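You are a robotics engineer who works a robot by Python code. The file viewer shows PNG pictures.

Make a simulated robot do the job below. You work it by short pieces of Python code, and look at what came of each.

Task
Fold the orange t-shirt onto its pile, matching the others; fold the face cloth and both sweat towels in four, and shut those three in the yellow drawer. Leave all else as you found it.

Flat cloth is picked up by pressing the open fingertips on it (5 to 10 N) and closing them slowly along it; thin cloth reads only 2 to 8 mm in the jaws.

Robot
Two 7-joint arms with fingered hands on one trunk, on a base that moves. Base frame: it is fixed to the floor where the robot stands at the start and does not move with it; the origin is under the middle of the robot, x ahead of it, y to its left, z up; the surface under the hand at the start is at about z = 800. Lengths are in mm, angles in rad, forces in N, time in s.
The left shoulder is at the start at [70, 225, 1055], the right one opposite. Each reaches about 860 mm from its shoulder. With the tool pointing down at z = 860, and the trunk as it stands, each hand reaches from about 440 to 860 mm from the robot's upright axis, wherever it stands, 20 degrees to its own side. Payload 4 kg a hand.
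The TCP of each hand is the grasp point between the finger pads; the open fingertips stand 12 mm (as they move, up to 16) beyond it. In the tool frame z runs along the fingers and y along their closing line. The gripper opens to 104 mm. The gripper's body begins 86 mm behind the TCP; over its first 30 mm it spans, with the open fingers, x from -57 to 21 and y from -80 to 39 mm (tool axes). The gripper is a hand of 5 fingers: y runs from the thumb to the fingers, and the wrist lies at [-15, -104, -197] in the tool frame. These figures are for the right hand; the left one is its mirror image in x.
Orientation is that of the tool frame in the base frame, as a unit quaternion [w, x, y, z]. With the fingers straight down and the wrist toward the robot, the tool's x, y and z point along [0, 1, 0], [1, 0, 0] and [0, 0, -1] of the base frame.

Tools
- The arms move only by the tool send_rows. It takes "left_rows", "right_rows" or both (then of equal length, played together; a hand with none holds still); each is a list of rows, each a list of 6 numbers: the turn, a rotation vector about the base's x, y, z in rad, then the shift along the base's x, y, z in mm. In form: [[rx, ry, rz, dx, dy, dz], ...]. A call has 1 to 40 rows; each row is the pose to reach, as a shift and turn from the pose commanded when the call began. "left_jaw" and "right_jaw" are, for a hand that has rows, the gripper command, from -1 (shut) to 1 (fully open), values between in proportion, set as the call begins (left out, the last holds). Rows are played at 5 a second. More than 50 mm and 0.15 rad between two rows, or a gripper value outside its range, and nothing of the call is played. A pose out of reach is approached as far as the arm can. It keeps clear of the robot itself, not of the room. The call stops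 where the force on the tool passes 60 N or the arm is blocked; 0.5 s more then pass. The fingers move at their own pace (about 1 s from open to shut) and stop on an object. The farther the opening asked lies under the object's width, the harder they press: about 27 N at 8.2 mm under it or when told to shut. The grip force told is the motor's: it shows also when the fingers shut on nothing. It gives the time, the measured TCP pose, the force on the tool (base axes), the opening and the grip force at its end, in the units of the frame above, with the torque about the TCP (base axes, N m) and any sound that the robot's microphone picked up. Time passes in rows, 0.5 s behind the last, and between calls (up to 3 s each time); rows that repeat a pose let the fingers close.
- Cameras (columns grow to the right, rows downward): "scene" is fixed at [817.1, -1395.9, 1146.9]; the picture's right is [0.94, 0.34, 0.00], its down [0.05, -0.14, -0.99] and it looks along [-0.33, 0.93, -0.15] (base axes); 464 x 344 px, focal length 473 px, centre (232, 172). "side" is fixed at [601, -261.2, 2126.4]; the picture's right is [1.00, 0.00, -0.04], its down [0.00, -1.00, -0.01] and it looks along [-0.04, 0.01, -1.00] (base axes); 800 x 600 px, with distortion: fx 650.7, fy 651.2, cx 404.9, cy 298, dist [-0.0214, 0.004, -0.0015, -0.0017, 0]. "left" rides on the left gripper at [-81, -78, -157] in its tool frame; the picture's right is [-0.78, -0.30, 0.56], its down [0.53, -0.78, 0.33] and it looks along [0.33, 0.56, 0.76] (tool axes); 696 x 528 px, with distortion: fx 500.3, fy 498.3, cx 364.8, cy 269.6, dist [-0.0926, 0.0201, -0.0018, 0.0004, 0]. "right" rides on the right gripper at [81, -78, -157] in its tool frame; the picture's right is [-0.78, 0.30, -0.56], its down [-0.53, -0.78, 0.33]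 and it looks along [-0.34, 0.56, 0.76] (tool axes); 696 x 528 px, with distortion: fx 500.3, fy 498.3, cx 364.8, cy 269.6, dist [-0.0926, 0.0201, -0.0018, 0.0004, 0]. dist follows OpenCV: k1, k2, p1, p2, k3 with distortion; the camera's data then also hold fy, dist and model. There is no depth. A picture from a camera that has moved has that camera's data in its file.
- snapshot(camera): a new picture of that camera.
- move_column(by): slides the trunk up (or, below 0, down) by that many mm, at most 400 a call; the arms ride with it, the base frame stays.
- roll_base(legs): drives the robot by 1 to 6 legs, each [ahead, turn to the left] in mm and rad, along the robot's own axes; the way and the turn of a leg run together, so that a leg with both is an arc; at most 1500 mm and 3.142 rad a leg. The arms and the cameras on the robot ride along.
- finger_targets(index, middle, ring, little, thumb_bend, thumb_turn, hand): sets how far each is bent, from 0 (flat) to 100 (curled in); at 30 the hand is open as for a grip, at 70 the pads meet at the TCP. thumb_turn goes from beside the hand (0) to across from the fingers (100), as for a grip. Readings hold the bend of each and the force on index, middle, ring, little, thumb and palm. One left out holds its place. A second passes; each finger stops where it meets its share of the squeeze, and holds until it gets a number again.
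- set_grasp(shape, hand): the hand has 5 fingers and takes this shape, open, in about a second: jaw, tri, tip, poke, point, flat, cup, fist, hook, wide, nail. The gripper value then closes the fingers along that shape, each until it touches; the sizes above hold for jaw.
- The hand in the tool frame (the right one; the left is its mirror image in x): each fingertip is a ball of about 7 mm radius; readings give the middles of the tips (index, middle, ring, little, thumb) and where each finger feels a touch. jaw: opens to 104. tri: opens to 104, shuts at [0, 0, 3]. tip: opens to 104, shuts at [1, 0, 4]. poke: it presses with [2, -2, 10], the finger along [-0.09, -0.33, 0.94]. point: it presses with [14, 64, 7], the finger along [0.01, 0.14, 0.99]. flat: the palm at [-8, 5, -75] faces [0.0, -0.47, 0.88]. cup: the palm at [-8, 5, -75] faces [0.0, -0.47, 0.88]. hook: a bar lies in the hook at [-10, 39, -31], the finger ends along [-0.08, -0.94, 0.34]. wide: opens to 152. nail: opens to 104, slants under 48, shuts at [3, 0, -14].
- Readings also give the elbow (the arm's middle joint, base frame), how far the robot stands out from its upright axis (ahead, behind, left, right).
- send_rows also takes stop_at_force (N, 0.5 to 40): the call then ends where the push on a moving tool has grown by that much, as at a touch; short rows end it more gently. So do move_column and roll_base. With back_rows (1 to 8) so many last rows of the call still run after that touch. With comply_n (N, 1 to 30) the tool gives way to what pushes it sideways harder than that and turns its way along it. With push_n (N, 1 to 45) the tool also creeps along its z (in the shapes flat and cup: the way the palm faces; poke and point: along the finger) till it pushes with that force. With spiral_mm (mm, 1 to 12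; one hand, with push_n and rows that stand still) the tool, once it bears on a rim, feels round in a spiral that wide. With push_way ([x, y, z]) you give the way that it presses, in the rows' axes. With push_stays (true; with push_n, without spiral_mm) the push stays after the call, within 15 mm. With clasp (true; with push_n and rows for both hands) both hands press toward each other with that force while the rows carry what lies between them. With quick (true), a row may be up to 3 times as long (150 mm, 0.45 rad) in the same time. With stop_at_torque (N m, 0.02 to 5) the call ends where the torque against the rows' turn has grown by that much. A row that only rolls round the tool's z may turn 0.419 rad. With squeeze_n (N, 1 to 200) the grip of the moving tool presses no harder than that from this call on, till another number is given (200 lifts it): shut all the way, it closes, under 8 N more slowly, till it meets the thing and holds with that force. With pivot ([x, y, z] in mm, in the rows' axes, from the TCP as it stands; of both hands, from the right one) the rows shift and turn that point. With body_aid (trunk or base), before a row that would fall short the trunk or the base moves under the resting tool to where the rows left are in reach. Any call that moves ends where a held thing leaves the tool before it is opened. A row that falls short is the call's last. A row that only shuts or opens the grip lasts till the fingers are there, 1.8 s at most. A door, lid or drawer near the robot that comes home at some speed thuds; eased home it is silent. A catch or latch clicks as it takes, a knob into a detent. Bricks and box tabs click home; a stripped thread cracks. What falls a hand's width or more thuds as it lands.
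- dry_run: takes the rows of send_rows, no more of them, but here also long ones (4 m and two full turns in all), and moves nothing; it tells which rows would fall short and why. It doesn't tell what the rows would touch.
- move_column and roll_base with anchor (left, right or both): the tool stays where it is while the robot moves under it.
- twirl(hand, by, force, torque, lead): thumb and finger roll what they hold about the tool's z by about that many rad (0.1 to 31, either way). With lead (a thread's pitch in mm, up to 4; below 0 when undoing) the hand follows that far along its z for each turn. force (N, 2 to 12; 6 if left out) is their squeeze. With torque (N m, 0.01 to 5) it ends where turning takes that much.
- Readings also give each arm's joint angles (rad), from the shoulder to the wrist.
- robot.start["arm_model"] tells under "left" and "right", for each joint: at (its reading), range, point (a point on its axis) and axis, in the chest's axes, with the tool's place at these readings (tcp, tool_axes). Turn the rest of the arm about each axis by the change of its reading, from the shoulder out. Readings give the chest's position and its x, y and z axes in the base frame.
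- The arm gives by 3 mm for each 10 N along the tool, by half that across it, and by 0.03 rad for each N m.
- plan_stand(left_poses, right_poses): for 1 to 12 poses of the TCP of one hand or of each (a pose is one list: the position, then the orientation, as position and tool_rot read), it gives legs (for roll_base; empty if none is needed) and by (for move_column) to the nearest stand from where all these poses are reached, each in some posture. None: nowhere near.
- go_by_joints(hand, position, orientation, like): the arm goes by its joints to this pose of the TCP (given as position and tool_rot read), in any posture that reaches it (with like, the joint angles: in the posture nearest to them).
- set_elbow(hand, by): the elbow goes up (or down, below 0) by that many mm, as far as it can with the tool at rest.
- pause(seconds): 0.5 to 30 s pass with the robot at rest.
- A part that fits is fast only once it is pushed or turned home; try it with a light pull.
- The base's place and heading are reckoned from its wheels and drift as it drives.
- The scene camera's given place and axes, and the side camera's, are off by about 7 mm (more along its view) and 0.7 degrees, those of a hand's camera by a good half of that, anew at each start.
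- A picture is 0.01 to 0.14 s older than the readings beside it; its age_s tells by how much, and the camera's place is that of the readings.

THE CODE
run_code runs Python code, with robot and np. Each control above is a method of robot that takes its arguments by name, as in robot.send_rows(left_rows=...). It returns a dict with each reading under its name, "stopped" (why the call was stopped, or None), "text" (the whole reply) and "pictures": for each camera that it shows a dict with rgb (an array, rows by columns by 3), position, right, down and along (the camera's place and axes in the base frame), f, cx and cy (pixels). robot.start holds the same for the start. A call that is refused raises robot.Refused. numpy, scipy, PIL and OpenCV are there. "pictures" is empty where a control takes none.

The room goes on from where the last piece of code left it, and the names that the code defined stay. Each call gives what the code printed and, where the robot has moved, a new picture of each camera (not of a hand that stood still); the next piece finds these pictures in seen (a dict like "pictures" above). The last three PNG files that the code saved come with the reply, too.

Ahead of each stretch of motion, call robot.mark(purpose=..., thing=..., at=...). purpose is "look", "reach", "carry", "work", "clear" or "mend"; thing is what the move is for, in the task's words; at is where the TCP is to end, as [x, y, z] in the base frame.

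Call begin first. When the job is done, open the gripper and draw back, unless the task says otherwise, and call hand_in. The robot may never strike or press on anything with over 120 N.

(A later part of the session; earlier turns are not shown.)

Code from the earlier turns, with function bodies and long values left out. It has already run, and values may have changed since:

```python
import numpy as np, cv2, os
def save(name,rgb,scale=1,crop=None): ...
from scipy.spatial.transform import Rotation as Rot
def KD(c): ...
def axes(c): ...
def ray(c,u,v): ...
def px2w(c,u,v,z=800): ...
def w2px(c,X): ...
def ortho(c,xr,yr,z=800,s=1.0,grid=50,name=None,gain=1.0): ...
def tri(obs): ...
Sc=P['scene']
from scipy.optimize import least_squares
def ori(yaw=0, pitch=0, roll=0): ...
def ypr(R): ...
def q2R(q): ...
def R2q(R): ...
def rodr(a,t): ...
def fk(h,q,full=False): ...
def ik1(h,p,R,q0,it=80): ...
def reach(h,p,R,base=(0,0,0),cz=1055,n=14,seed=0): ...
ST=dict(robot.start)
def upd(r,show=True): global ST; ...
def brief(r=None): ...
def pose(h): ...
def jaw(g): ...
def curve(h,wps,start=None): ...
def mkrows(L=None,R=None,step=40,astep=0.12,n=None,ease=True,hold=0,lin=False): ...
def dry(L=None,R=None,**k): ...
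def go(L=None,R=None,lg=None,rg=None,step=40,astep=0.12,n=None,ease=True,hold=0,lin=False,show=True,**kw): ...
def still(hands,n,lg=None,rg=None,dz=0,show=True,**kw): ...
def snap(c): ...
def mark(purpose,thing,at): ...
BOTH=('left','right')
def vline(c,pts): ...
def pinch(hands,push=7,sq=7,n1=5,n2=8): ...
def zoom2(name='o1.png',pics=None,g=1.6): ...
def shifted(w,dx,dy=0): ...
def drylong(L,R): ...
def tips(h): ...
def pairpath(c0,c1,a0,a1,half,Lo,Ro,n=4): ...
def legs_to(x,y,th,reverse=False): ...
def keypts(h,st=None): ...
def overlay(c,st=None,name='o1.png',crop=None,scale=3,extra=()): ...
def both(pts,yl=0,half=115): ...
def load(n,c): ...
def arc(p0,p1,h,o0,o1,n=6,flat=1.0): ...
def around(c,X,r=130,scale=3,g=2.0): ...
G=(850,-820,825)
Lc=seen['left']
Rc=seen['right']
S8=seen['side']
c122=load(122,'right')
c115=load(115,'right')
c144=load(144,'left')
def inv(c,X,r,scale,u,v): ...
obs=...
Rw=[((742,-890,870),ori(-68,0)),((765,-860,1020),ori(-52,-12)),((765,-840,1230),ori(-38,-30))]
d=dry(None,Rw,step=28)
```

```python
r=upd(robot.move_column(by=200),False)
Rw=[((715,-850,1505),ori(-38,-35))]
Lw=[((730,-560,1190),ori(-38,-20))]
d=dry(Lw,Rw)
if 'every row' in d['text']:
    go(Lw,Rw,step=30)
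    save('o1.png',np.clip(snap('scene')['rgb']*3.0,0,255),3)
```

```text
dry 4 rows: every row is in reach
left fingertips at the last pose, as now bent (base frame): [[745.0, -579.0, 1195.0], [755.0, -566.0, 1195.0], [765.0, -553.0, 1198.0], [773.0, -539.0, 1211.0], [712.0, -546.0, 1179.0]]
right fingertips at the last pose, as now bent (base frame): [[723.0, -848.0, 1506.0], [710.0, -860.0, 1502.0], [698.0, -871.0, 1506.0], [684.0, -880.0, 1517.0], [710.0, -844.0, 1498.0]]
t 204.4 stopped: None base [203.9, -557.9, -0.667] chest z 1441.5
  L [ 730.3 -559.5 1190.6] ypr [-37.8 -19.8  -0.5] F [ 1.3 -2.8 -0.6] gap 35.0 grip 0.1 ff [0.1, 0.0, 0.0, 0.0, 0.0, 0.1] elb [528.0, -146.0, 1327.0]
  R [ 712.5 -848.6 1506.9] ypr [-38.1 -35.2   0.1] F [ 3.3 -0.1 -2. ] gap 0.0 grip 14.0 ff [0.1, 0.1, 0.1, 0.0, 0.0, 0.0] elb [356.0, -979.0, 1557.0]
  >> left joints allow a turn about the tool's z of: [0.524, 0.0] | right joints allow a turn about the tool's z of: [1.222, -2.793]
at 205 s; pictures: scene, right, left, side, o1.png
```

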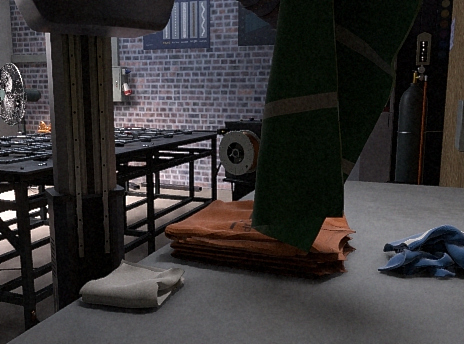

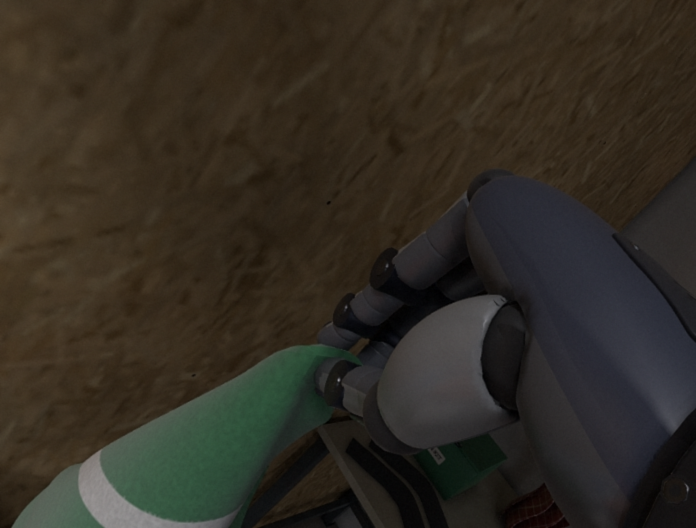

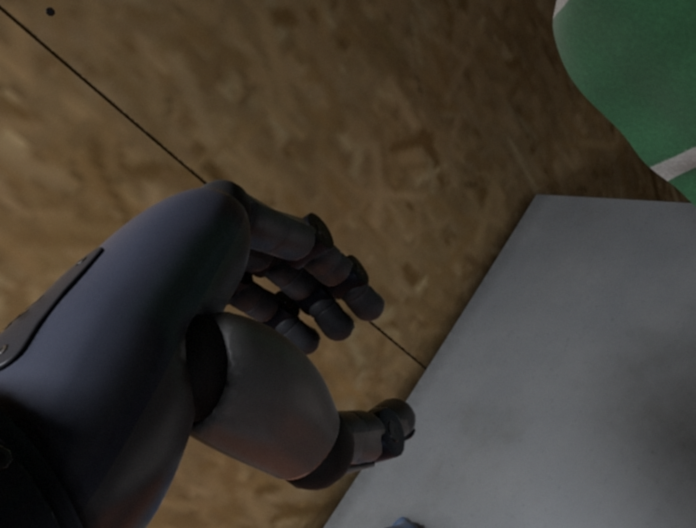

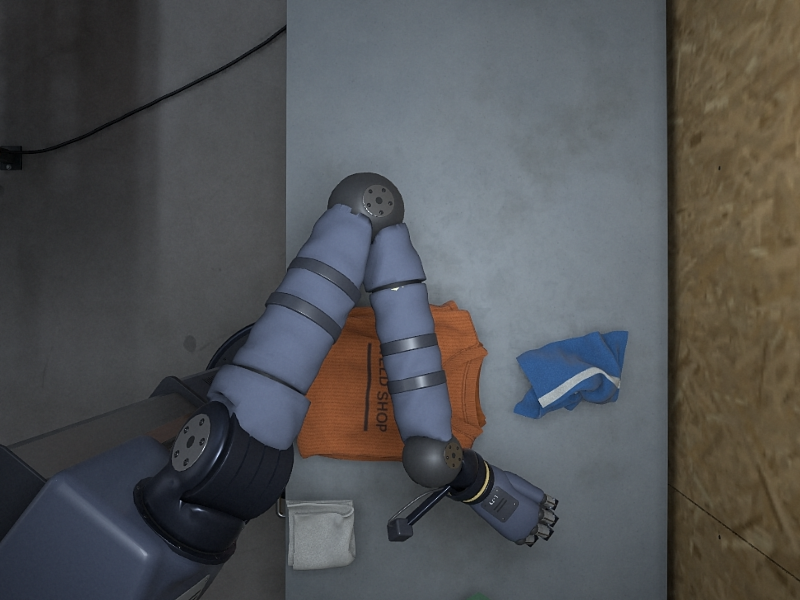

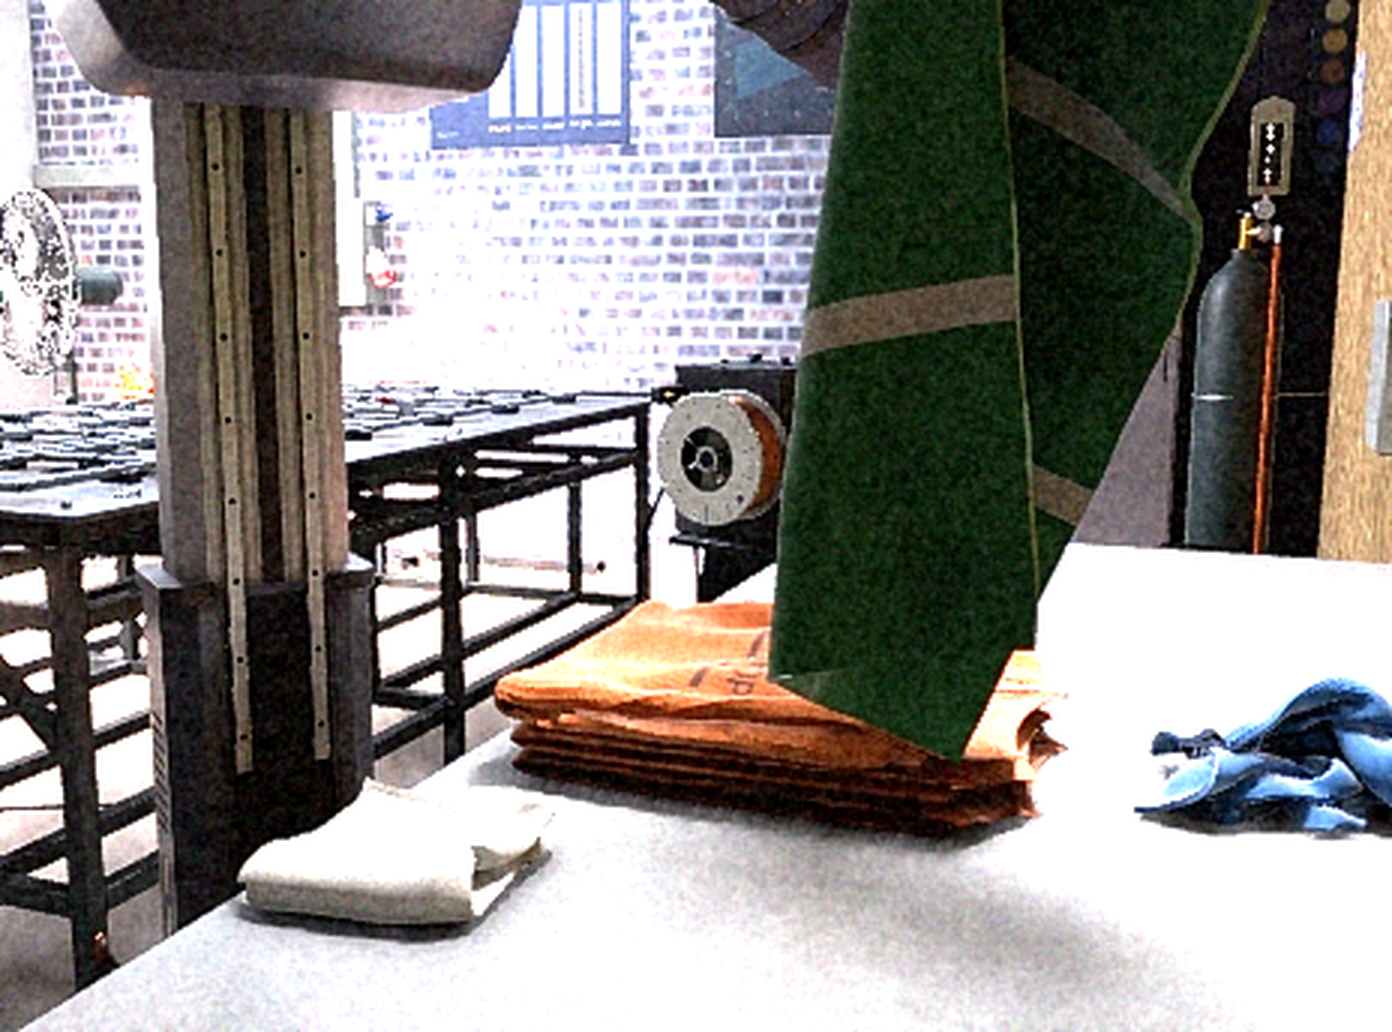

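```python
bx,by,bh=ST['robot x, y, heading']
x1,y1=bx-190*np.cos(bh),by-190*np.sin(bh)
a=np.arctan2(20-y1,110-x1);dd=np.hypot(20-y1,110-x1)
lg_=[[-190,0],[0,float(a-bh)],[float(dd),0],[0,float(-a)]];print(lg_)
r=upd(robot.roll_base(legs=lg_))
```

```text
[[-190, 0], [0, 2.118075731196798], [463.6789641435768, 0], [0, -1.451075731196798]]
t 220.7 stopped: None base [97.2, 18.8, 0.039] chest z 1441.4
  L [ 500.1  356.8 1189.9] ypr [  2.3 -19.9  -0.3] F [ 2.7 -2.6 -1.6] gap 35.0 grip 0.0 ff [0.1, 0.0, 0.0, 0.1, 0.1, 0.0] elb [79.0, 542.0, 1326.0]
  R [ 672.9  124.7 1507.3] ypr [  1.9 -35.3   0.3] F [ 1.1  0.7 -3.6] gap 0.0 grip 13.8 ff [0.0, 0.1, 0.0, 0.0, 0.0, 0.0] elb [483.0, -205.0, 1557.0]
at 221 s; pictures: scene, right, left, side
```

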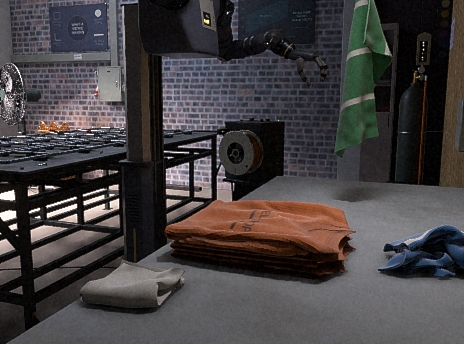

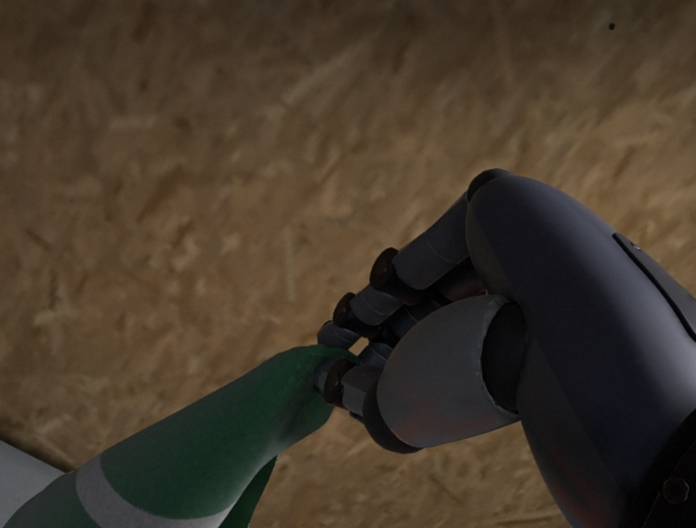

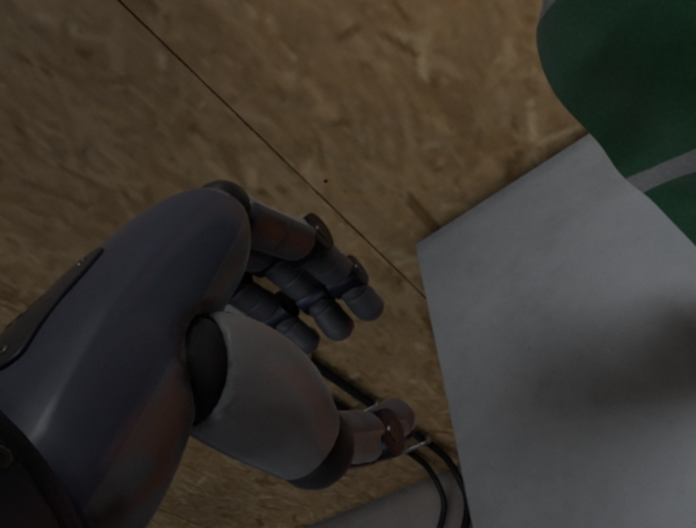

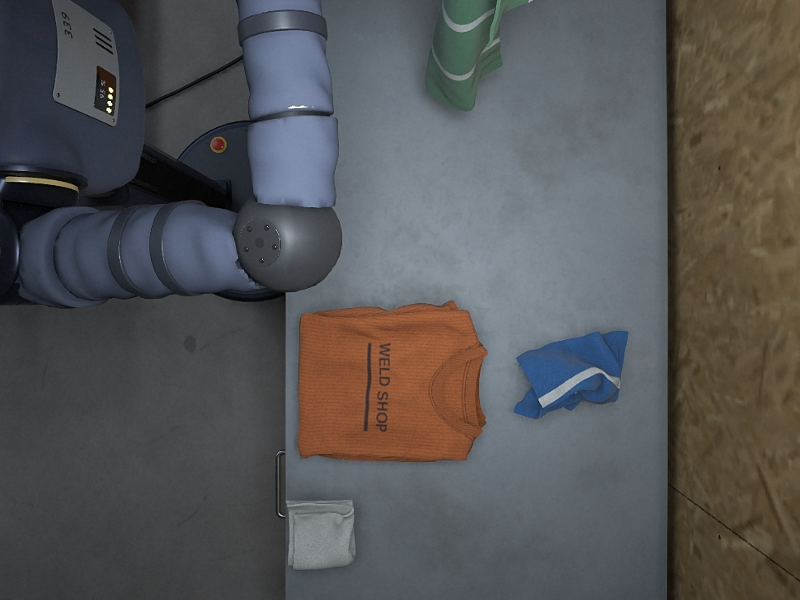

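```python
def sv(name,c,crop,scale,g=1.8): save(name,np.clip(c['rgb'].astype(float)*g,0,255),scale,crop)
sv('o1.png',seen['scene'],(300,0,430,170),7,1.6)
sv('o2.png',seen['side'],(400,0,580,130),6,1.6)
```

```text
at 221 s; pictures: o1.png, o2.png
```

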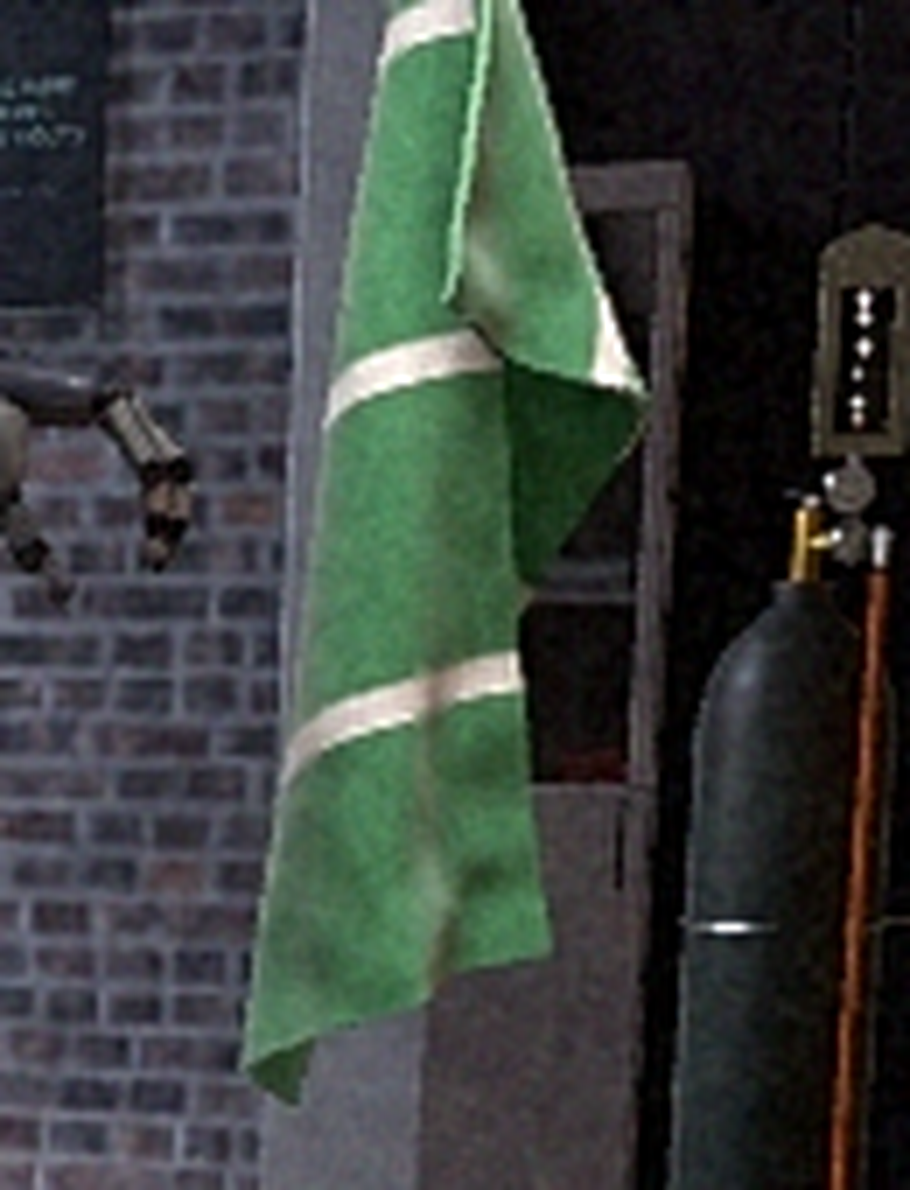

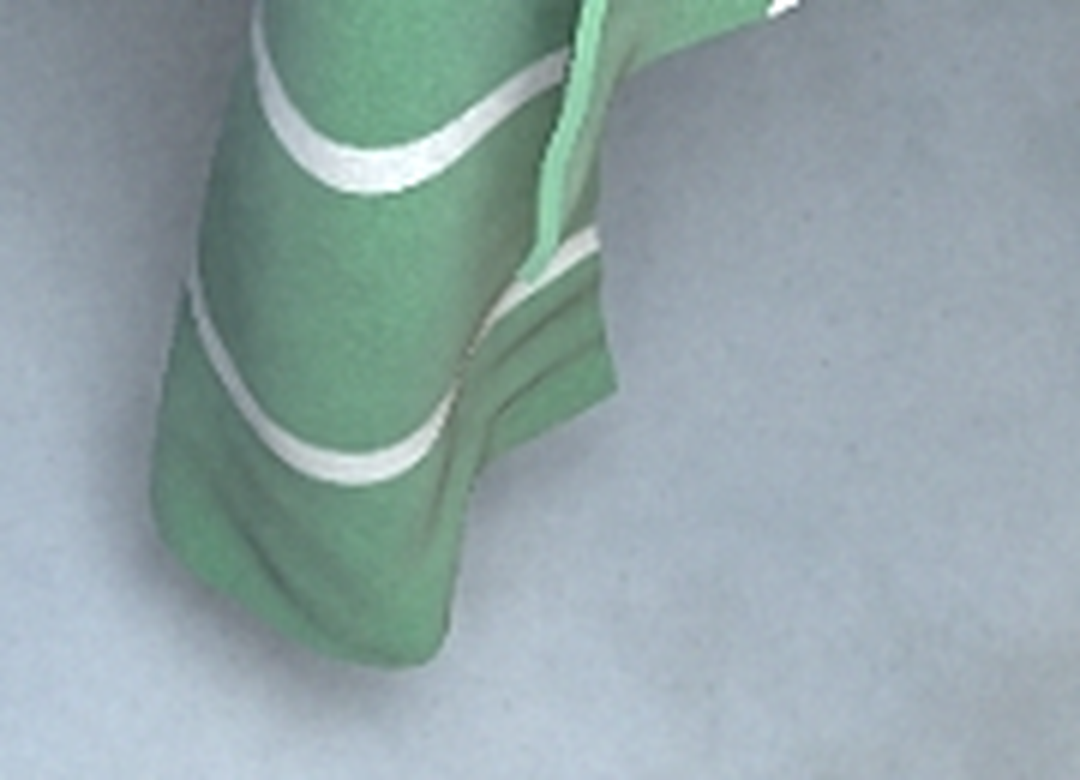

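```python
def calib(c,pts,uvs,sp=7,sr=0.012):
    def mk(x):
        d=dict(c); M=axes(c)@Rot.from_rotvec(x[:3]).as_matrix().T
        d['right'],d['down'],d['along']=M; d['position']=np.array(c['position'])+x[3:]; return d
    f=lambda x:np.r_[((w2px(mk(x),pts)-uvs)/1.0).ravel(),x[:3]/sr,x[3:]/sp]
    s=least_squares(f,np.zeros(6),x_scale=[.01]*3+[7]*3); print('rot deg',np.degrees(s.x[:3]),'shift',s.x[3:],'res',(w2px(mk(s.x),pts)-uvs).round(1).tolist())
    d=mk(s.x); return {k:d[k] for k in ('right','down','along','position')}
k0={h:keypts(h,robot.start) for h in BOTH}
pts=np.array([(357,-637,804),(631,-631,804),(368,-906,804),(313,509,800),k0['left']['wrist'],k0['right']['wrist'],k0['right']['elbow'],(776,-473,806)])
uvs=np.array([(145.5,270),(283.5,287.7),(52.7,338),(277.5,175.5),(310,73),(205.5,69),(139.5,162.5),(377,267.5)])
SCAL=calib(Sc,pts,uvs)
def sc(c): d=dict(c); d.update(SCAL); return d
def sd(c): d=dict(c); d['position']=np.array(c['position'])+[4,0,0]; return d
B,res=tri([(sc(seen['scene']),363.5,42.5),(sd(seen['side']),487,46.5)]);print('B',B,res)
print('D',tri([(sc(seen['scene']),378,135),(sd(seen['side']),502.5,64.5)]))
print('fold',tri([(sc(seen['scene']),391.5,55.5),(sd(seen['side']),533,0)]))
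overlay(sd(seen['side']),crop=(0,0,400,330),scale=2)
base=(97,19,2.2)
for cz in (1330,1440):
  for p in ((520,-80,1385),(450,-60,1385),(520,0,1385),(600,-100,1385)):
    print(cz,p,[(y,pt,(lambda z:z and z[0])(reach('right',p,ori(y,pt),base,cz,n=14))) for y,pt in ((120,-30),(140,-30),(160,-30),(140,-10))])
```

```text
rot deg [-0.7 -0.1  0.6] shift [ 0.9  2.3 -6. ] res [[-0.4, -0.0], [0.7, 0.8], [-0.3, -0.2], [-0.5, -0.5], [-0.6, -0.2], [1.0, 1.2], [0.2, -0.3], [-0.3, -0.7]]
B [ 682.5   75.  1284.9] [array([-0.3,  0. ]), array([ 0.7, -0.1])]
D (array([ 732.5,  153.3, 1009.5]), [array([ 0.2, -0. ]), array([-0.4,  0. ])])
fold (array([ 753.6,  152.2, 1250.1]), [array([-2.2,  0.4]), array([ 4.9, -0.6])])
1330 (520, -80, 1385) [(120, -30, 0.26), (140, -30, 0.14), (160, -30, None), (140, -10, 0.08)]
1330 (450, -60, 1385) [(120, -30, 0.45), (140, -30, 0.21), (160, -30, 0.03), (140, -10, 0.24)]
1330 (520, 0, 1385) [(120, -30, 0.34), (140, -30, 0.2), (160, -30, None), (140, -10, 0.2)]
1330 (600, -100, 1385) [(120, -30, 0.22), (140, -30, None), (160, -30, None), (140, -10, 0.01)]
1440 (520, -80, 1385) [(120, -30, 0.35), (140, -30, 0.21), (160, -30, 0.01), (140, -10, 0.22)]
1440 (450, -60, 1385) [(120, -30, 0.5), (140, -30, 0.26), (160, -30, 0.13), (140, -10, 0.36)]
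1440 (520, 0, 1385) [(120, -30, 0.44), (140, -30, 0.29), (160, -30, 0.03), (140, -10, 0.35)]
1440 (600, -100, 1385) [(120, -30, 0.33), (140, -30, 0.0), (160, -30, None), (140, -10, 0.05)]
at 221 s; pictures: o1.png
```

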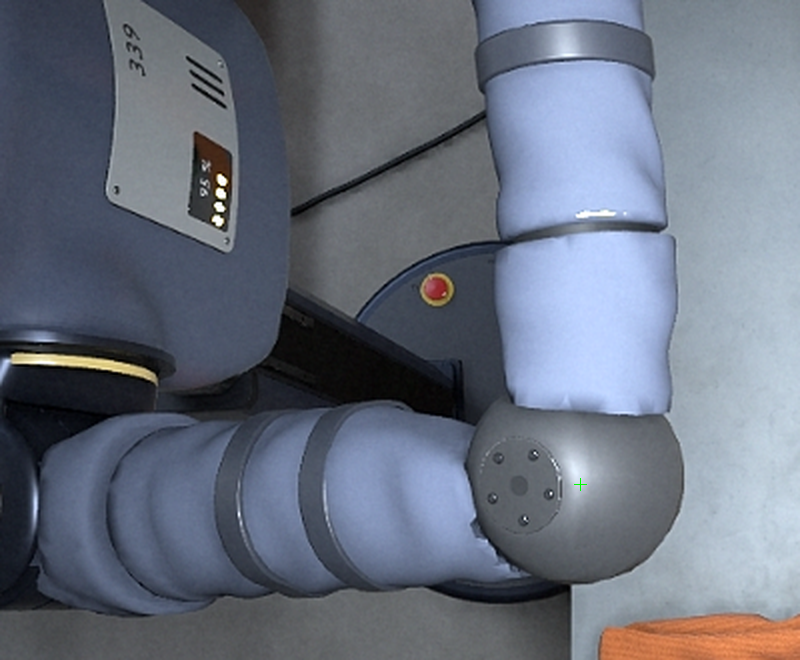

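```python
Rw=[((590,40,1455),ori(70,-32)),((490,-40,1400),ori(142,-30))]
Lw=[((620,290,1190),ori(-20,-10,-45)),((640,120,1180),ori(-52,0,-90))]
print(reach('left',(520,10,1180),ori(-55,0,-90),base,1440,n=20))
d=dry(Lw,Rw,astep=0.1)
if 'every row' in d['text']:
    mark('reach','green sweat towel',(520,10,1180))
    r=go(Lw,Rw,lg=70,astep=0.1)
```

```text
(0.6, [0.63, 0.36, -0.82, 1.26, 2.26, -1.34, -0.05], [350.0, 357.0, 1195.0])
dry 30 rows: every row is in reach
left fingertips at the last pose, as now bent (base frame): [[651.0, 98.0, 1186.0], [651.0, 98.0, 1169.0], [654.0, 99.0, 1153.0], [666.0, 106.0, 1137.0], [622.0, 137.0, 1180.0]]
right fingertips at the last pose, as now bent (base frame): [[482.0, -42.0, 1397.0], [497.0, -31.0, 1395.0], [508.0, -19.0, 1399.0], [521.0, -10.0, 1411.0], [496.0, -47.0, 1393.0]]
t 231.7 stopped: None base [97.2, 18.8, 0.039] chest z 1441.5
  L [ 639.5  119.5 1180.4] ypr [-51.8   0.2 -89.8] F [-1.3  1.1  0.9] gap 68.5 grip 0.0 ff [0.1, 0.1, 0.1, 0.1, 0.1, 0.0] elb [445.0, 296.0, 1287.0]
  R [ 491.4  -41.  1398.9] ypr [141.9 -30.1   0.1] F [-4.3  4.4  4.3] gap 0.0 grip 14.4 ff [0.0, 0.0, 0.0, 0.0, 0.1, 0.0] elb [463.0, -356.0, 1384.0]
  >> left joints allow a turn about the tool's z of: [0.0, -1.396] | right joints allow a turn about the tool's z of: [4.712, -0.873]
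at 232 s; pictures: scene, right, left, side
```

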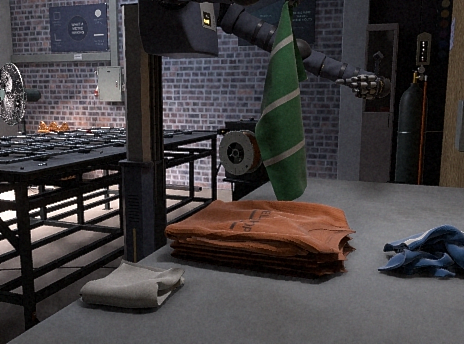

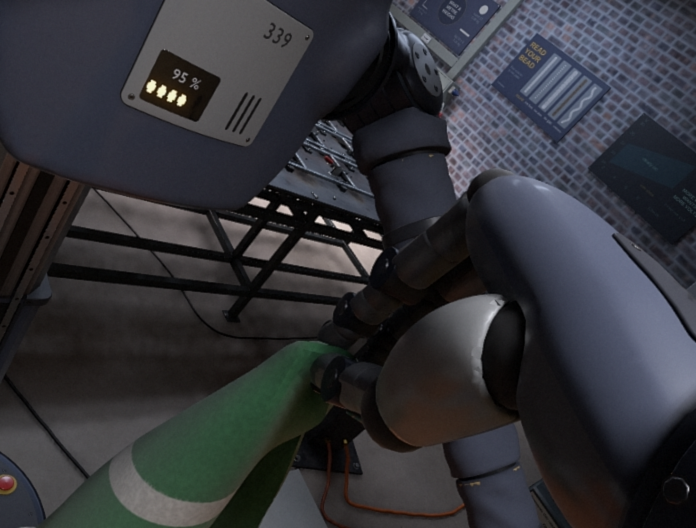

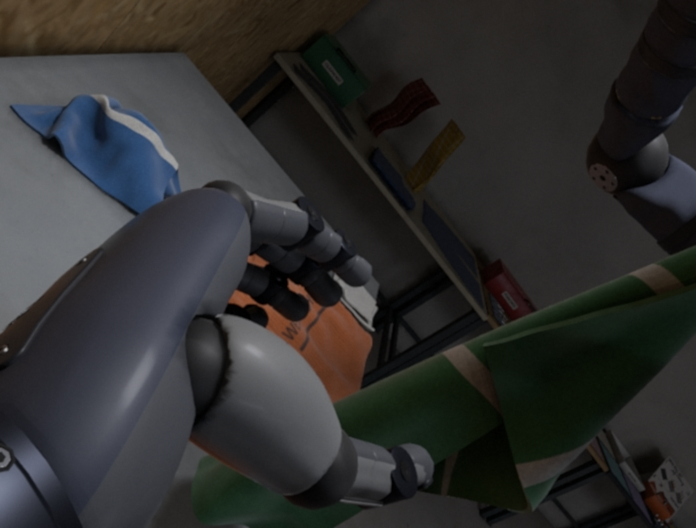

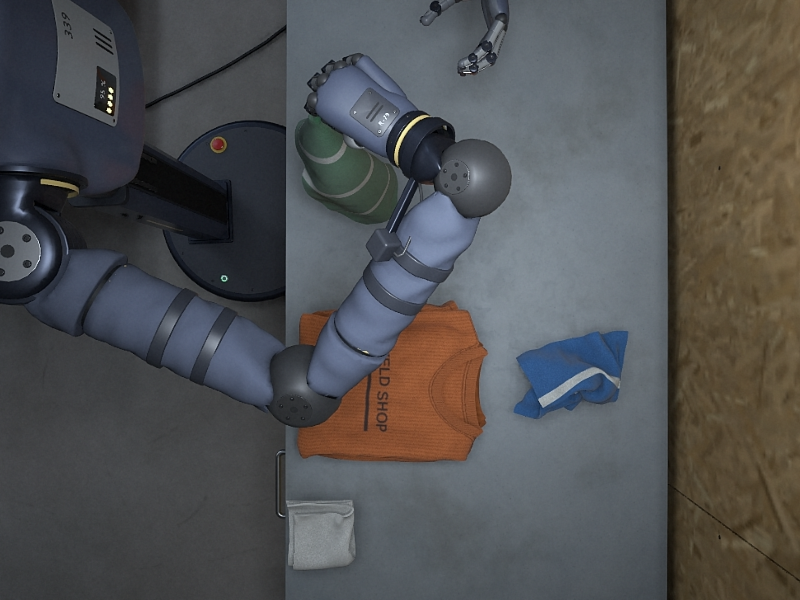

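```python
LB1=seen['left'];RB1=seen['right']
sv('o1.png',LB1,(380,240,696,528),4,2.5)
sv('o2.png',seen['scene'],(240,0,400,210),5,1.8)
print('campos',LB1['position'])
for z in (1170,1178,1186): print(z,px2w(LB1,486,344,z))
print('pred',pose('right')[0]+Rot.from_euler('z',140,degrees=True).apply(B-np.array([672.9,124.7,1507.3])))
print('root',px2w(LB1,531,512,1142))
```

```text
campos [ 715.6  278.9 1262.9]
1170 [ 506.4  -73.9 1170. ]
1178 [ 524.4  -43.5 1178. ]
1186 [ 542.4  -13.1 1186. ]
pred [ 516.     3.2 1176.5]
root [ 417.5   16.5 1142. ]
at 232 s; pictures: o1.png, o2.png
```

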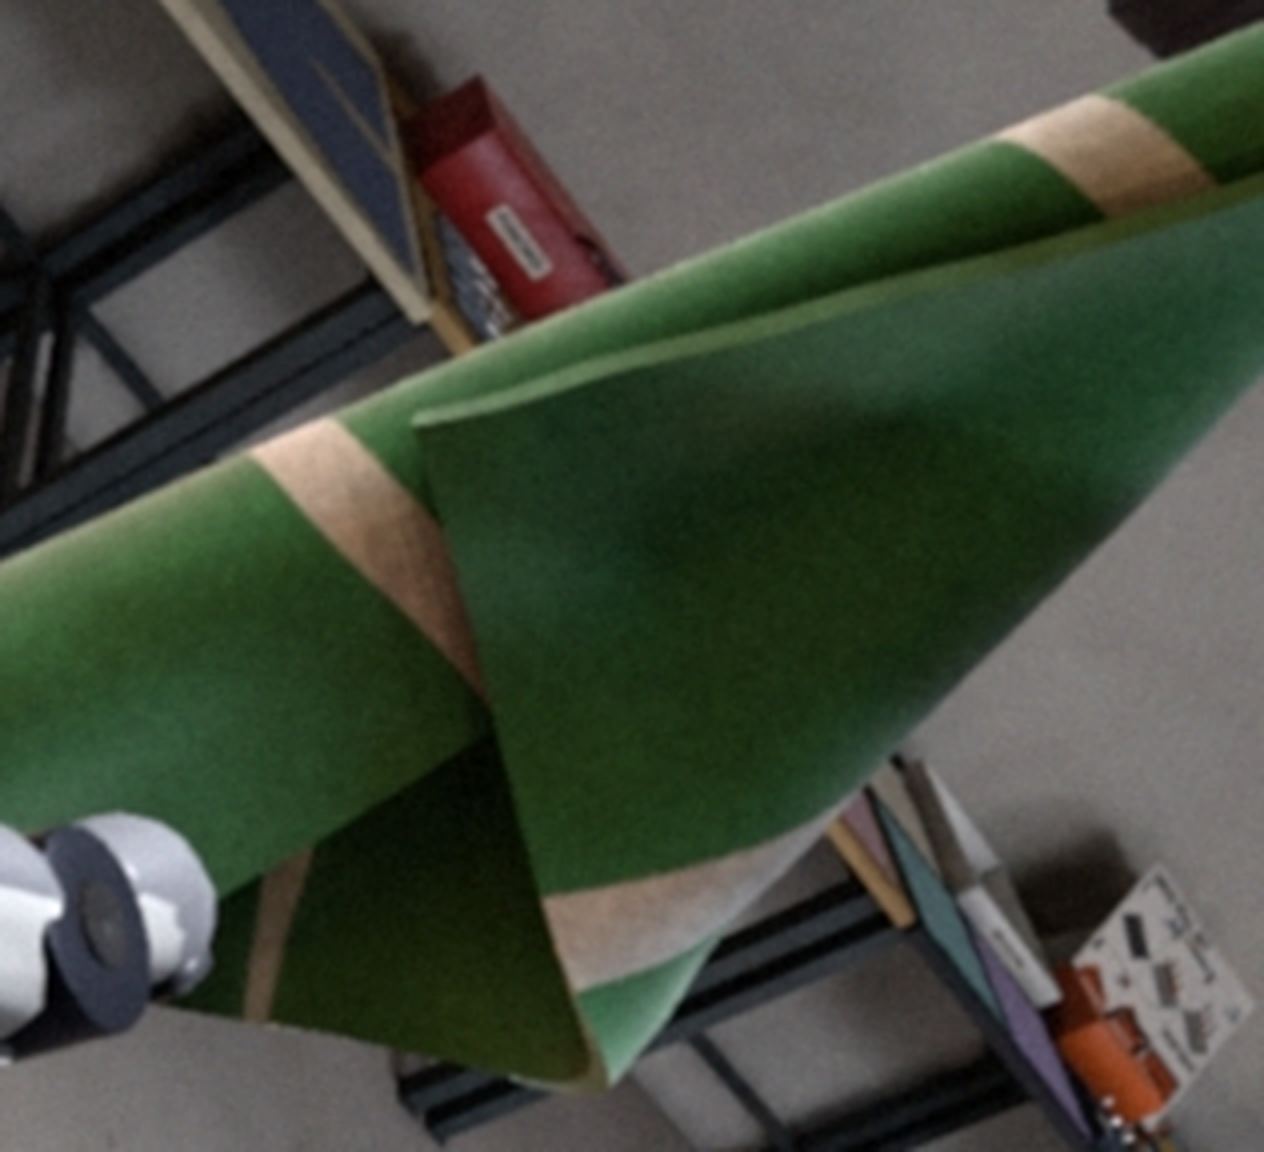

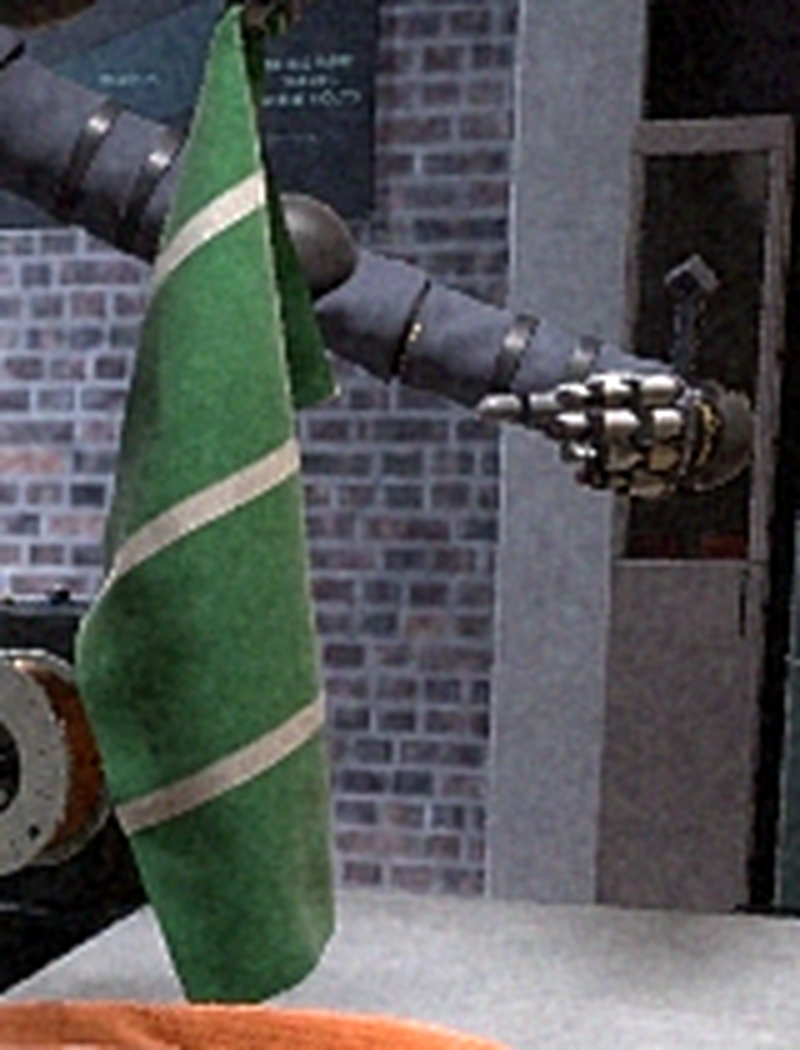

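```python
overlay(sd(seen['side']),crop=(280,0,540,280),scale=4,name='o1.png')
overlay(sc(seen['scene']),crop=(250,0,410,120),scale=6,name='o2.png')
print(tri([(LB1,484,344.5),(sc(seen['scene']),307.3,78.7)]))
```

```text
(array([ 539.1,  -19.8, 1181.8]), [array([-1.6,  0.5]), array([-0.1, -0.4])])
at 232 s; pictures: o1.png, o2.png
```

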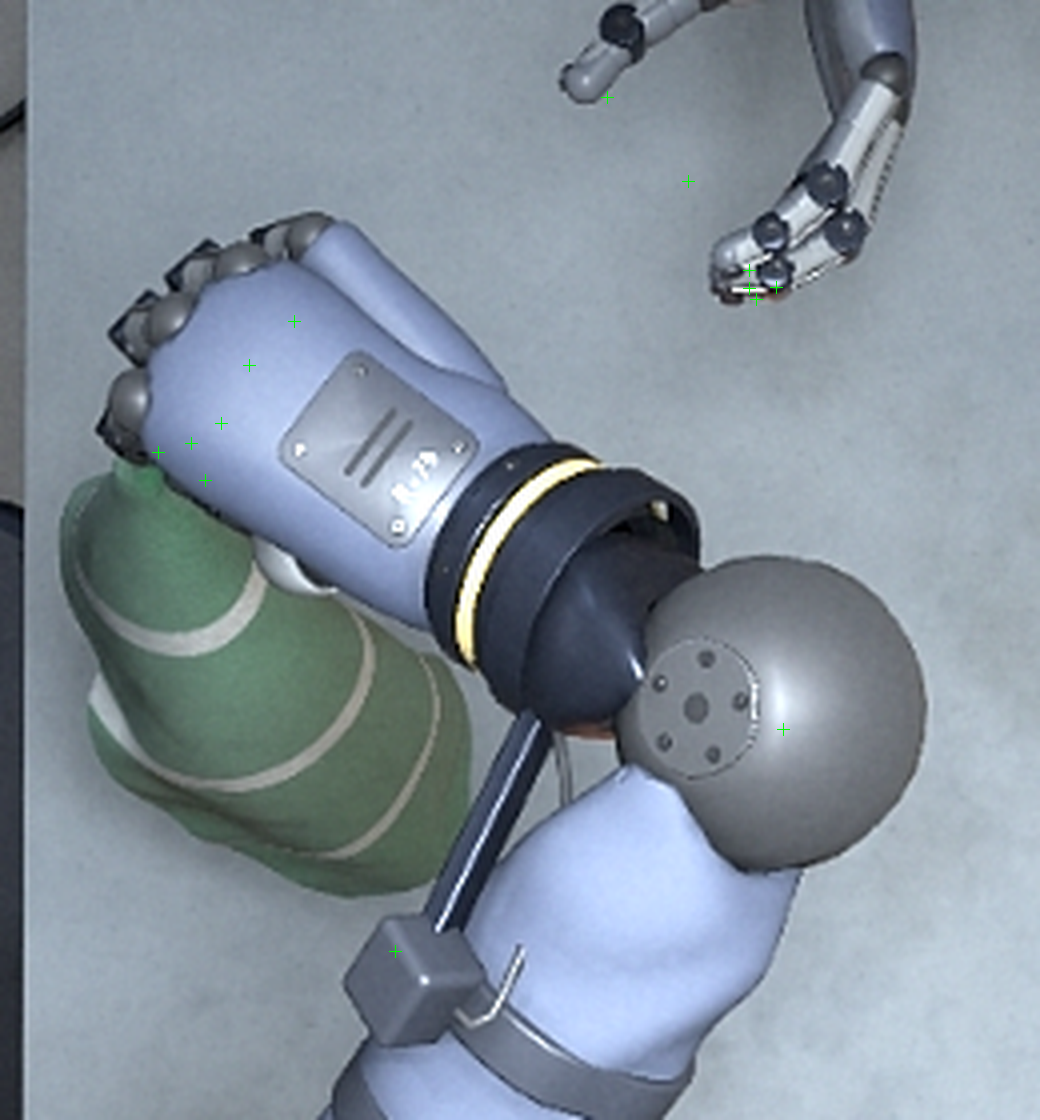

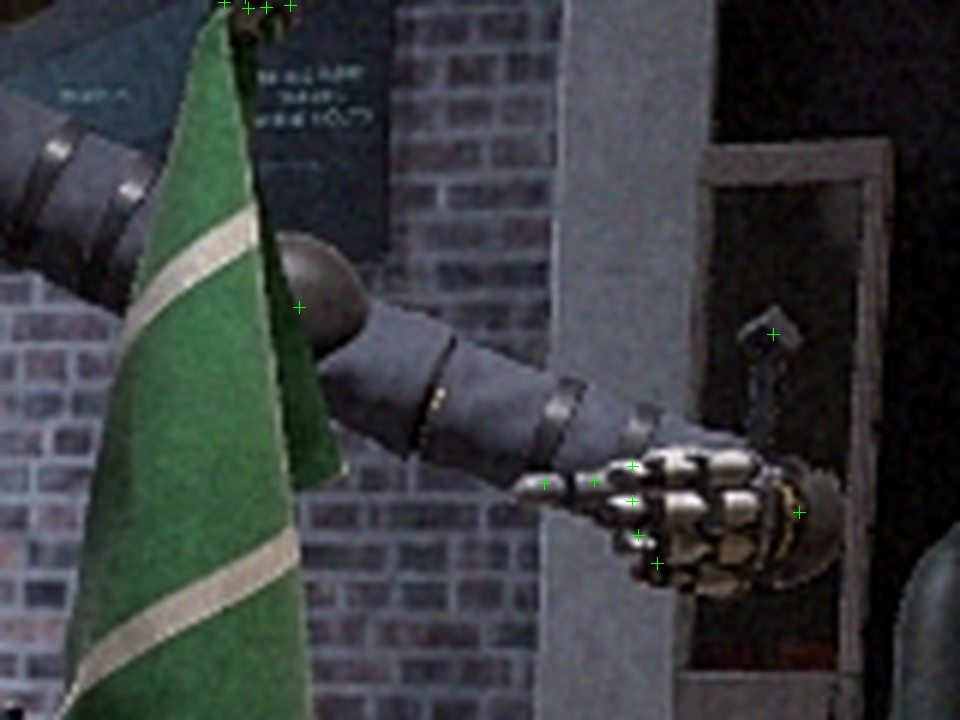

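```python
DRIFT=np.array([5.,-5.,0])
def sc(c): d=dict(c); d.update(SCAL); d['position']=d['position']+DRIFT; return d
def sd(c): d=dict(c); d['position']=np.array(c['position'])+[4,0,0]+DRIFT; return d
Lw=[((615,50,1190),ori(-62,0,-90)),((578,12,1193),ori(-66,0,-90))]
drylong(Lw+[((526,-12,1193),ori(-66,0,-90))],None)
r=go(Lw,None,lg=52,step=25)
LB2=snap('left');sv('o1.png',LB2,(280,200,620,528),3.5,2.5)
```

```text
every row is in reach
t 237.1 stopped: None base [97.2, 18.8, 0.039] chest z 1441.5
  L [ 578.8   12.2 1192.7] ypr [-65.9   0.  -90.4] F [-1.   0.7  1.9] gap 51.8 grip 0.1 ff [0.1, 0.1, 0.0, 0.0, 0.0, 0.0] elb [423.0, 265.0, 1246.0]
  R [ 491.9  -41.  1399.5] ypr [141.8 -30.1   0.1] F [-5.7  4.   4.3] gap 0.0 grip 13.4 ff [0.0, 0.1, 0.0, 0.0, 0.0, 0.1] elb [463.0, -357.0, 1388.0]
  >> left joints allow a turn about the tool's z of: [0.349, -1.571]
at 237 s; pictures: scene, left, side, o1.png
```

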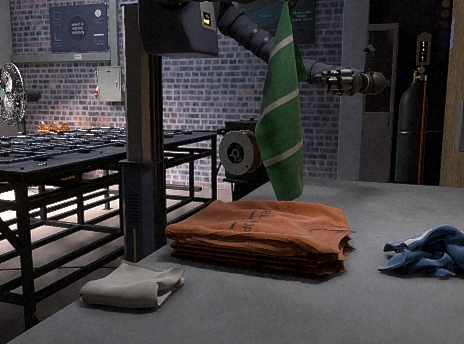

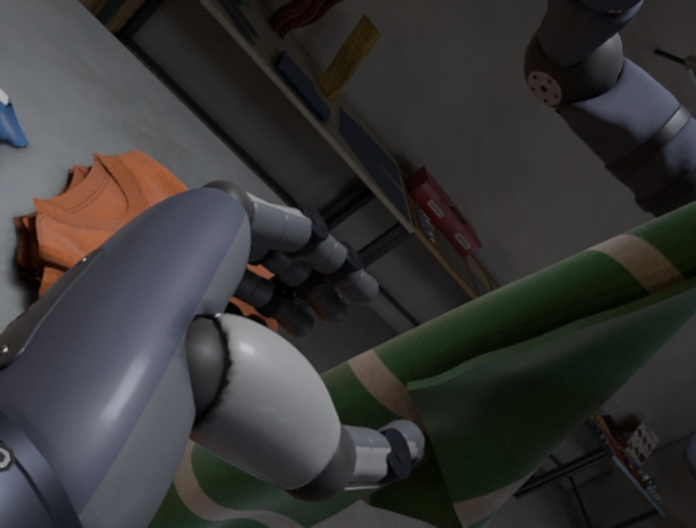

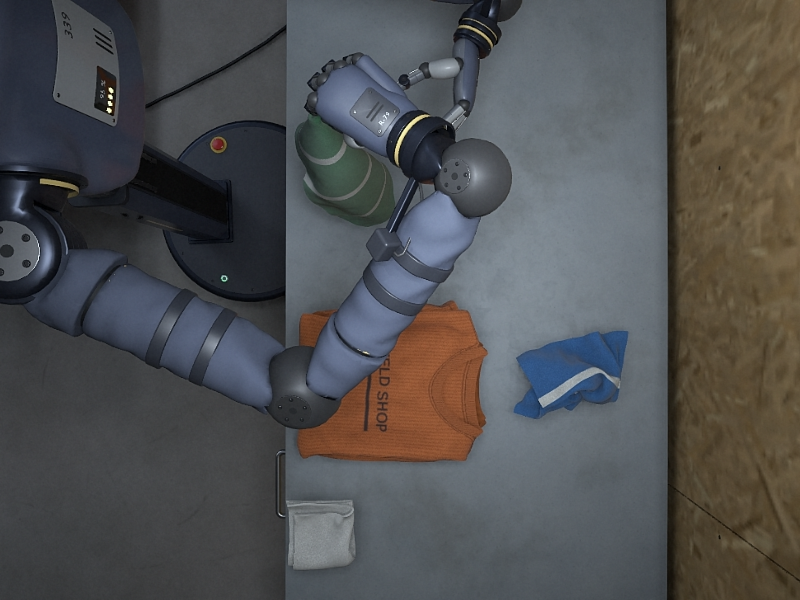

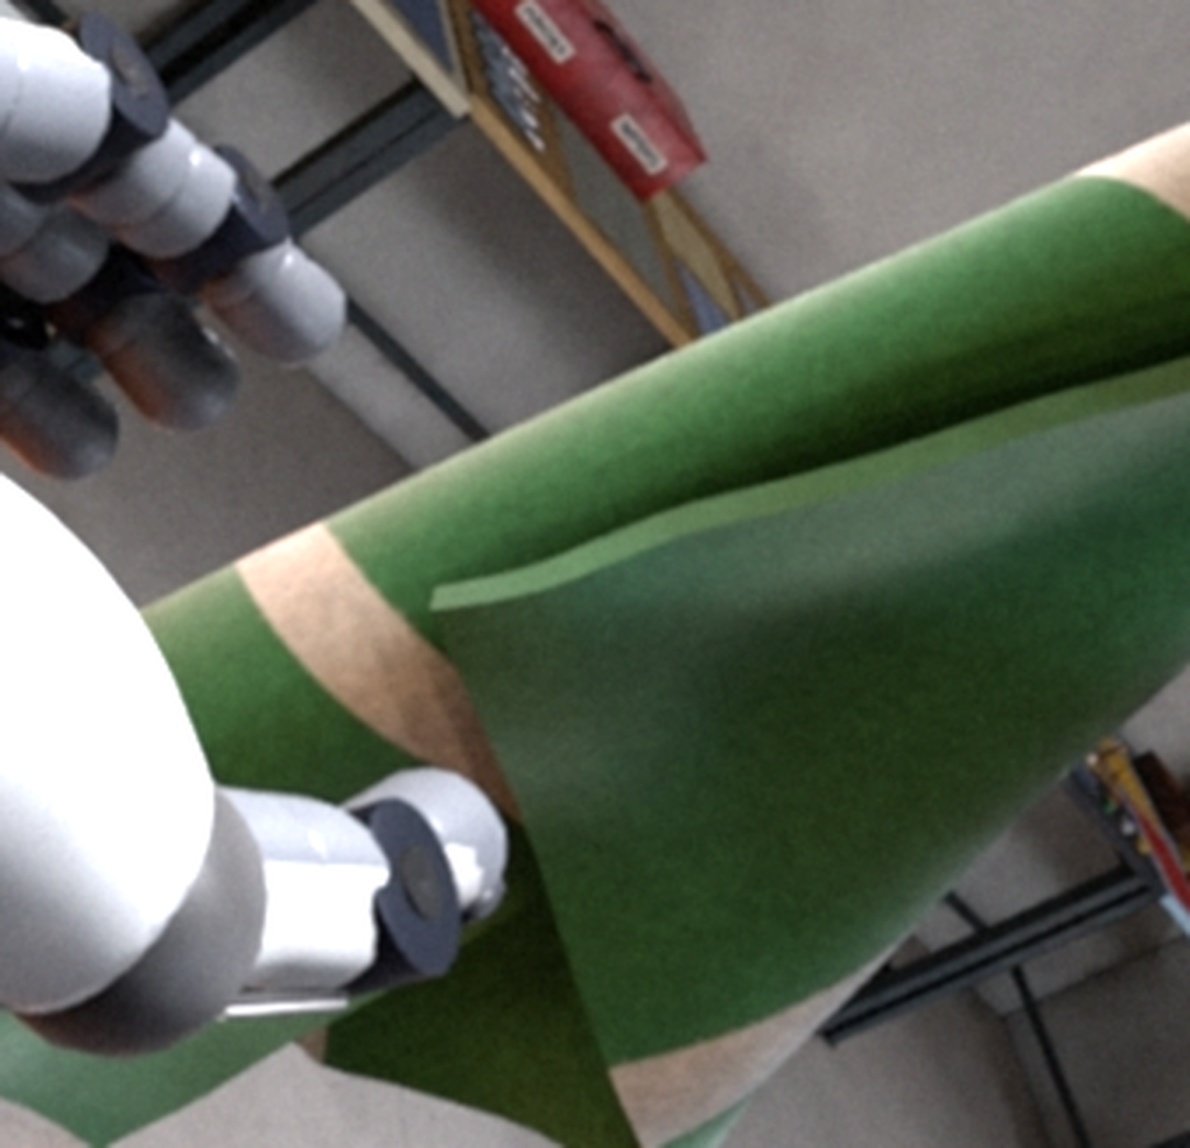

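```python
cL=snap('left'); cS=snap('scene'); cD=snap('side')
print(brief(ST) if callable(brief) else ST)
sv('a_left',cL); sv('a_scene',cS,scale=2); sv('a_side',cD)
print(tri([(LB1,484,344.5),(LB2,403.5,370.5)]))
import inspect
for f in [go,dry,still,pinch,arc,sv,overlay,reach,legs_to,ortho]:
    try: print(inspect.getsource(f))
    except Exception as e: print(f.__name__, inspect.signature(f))
```

```text
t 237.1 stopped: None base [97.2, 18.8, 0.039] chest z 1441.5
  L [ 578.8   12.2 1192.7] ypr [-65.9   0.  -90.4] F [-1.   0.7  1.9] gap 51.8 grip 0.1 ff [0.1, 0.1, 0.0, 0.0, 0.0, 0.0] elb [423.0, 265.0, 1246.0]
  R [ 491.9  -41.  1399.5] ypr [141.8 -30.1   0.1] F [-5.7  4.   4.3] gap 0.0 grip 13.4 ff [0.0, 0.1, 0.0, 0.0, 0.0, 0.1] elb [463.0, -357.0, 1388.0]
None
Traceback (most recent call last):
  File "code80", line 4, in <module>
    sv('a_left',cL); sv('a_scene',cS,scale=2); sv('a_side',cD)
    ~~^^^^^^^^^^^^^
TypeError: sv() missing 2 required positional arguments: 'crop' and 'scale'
at 239 s; pictures: none, as the robot has not moved
```

```python
from PIL import Image
Image.fromarray(cL['rgb']).save('a_left.png')
Image.fromarray(cS['rgb']).resize((928,688),Image.LANCZOS).save('a_scene.png')
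Image.fromarray(cD['rgb']).save('a_side.png')
print(tri([(LB1,484,344.5),(LB2,403.5,370.5)]))
```

```text
(array([ 542.4,  -12.9, 1185.4]), [array([1.3, 0.2]), array([-1.8, -0.2])])
at 239 s; pictures: a_left.png, a_scene.png, a_side.png
```

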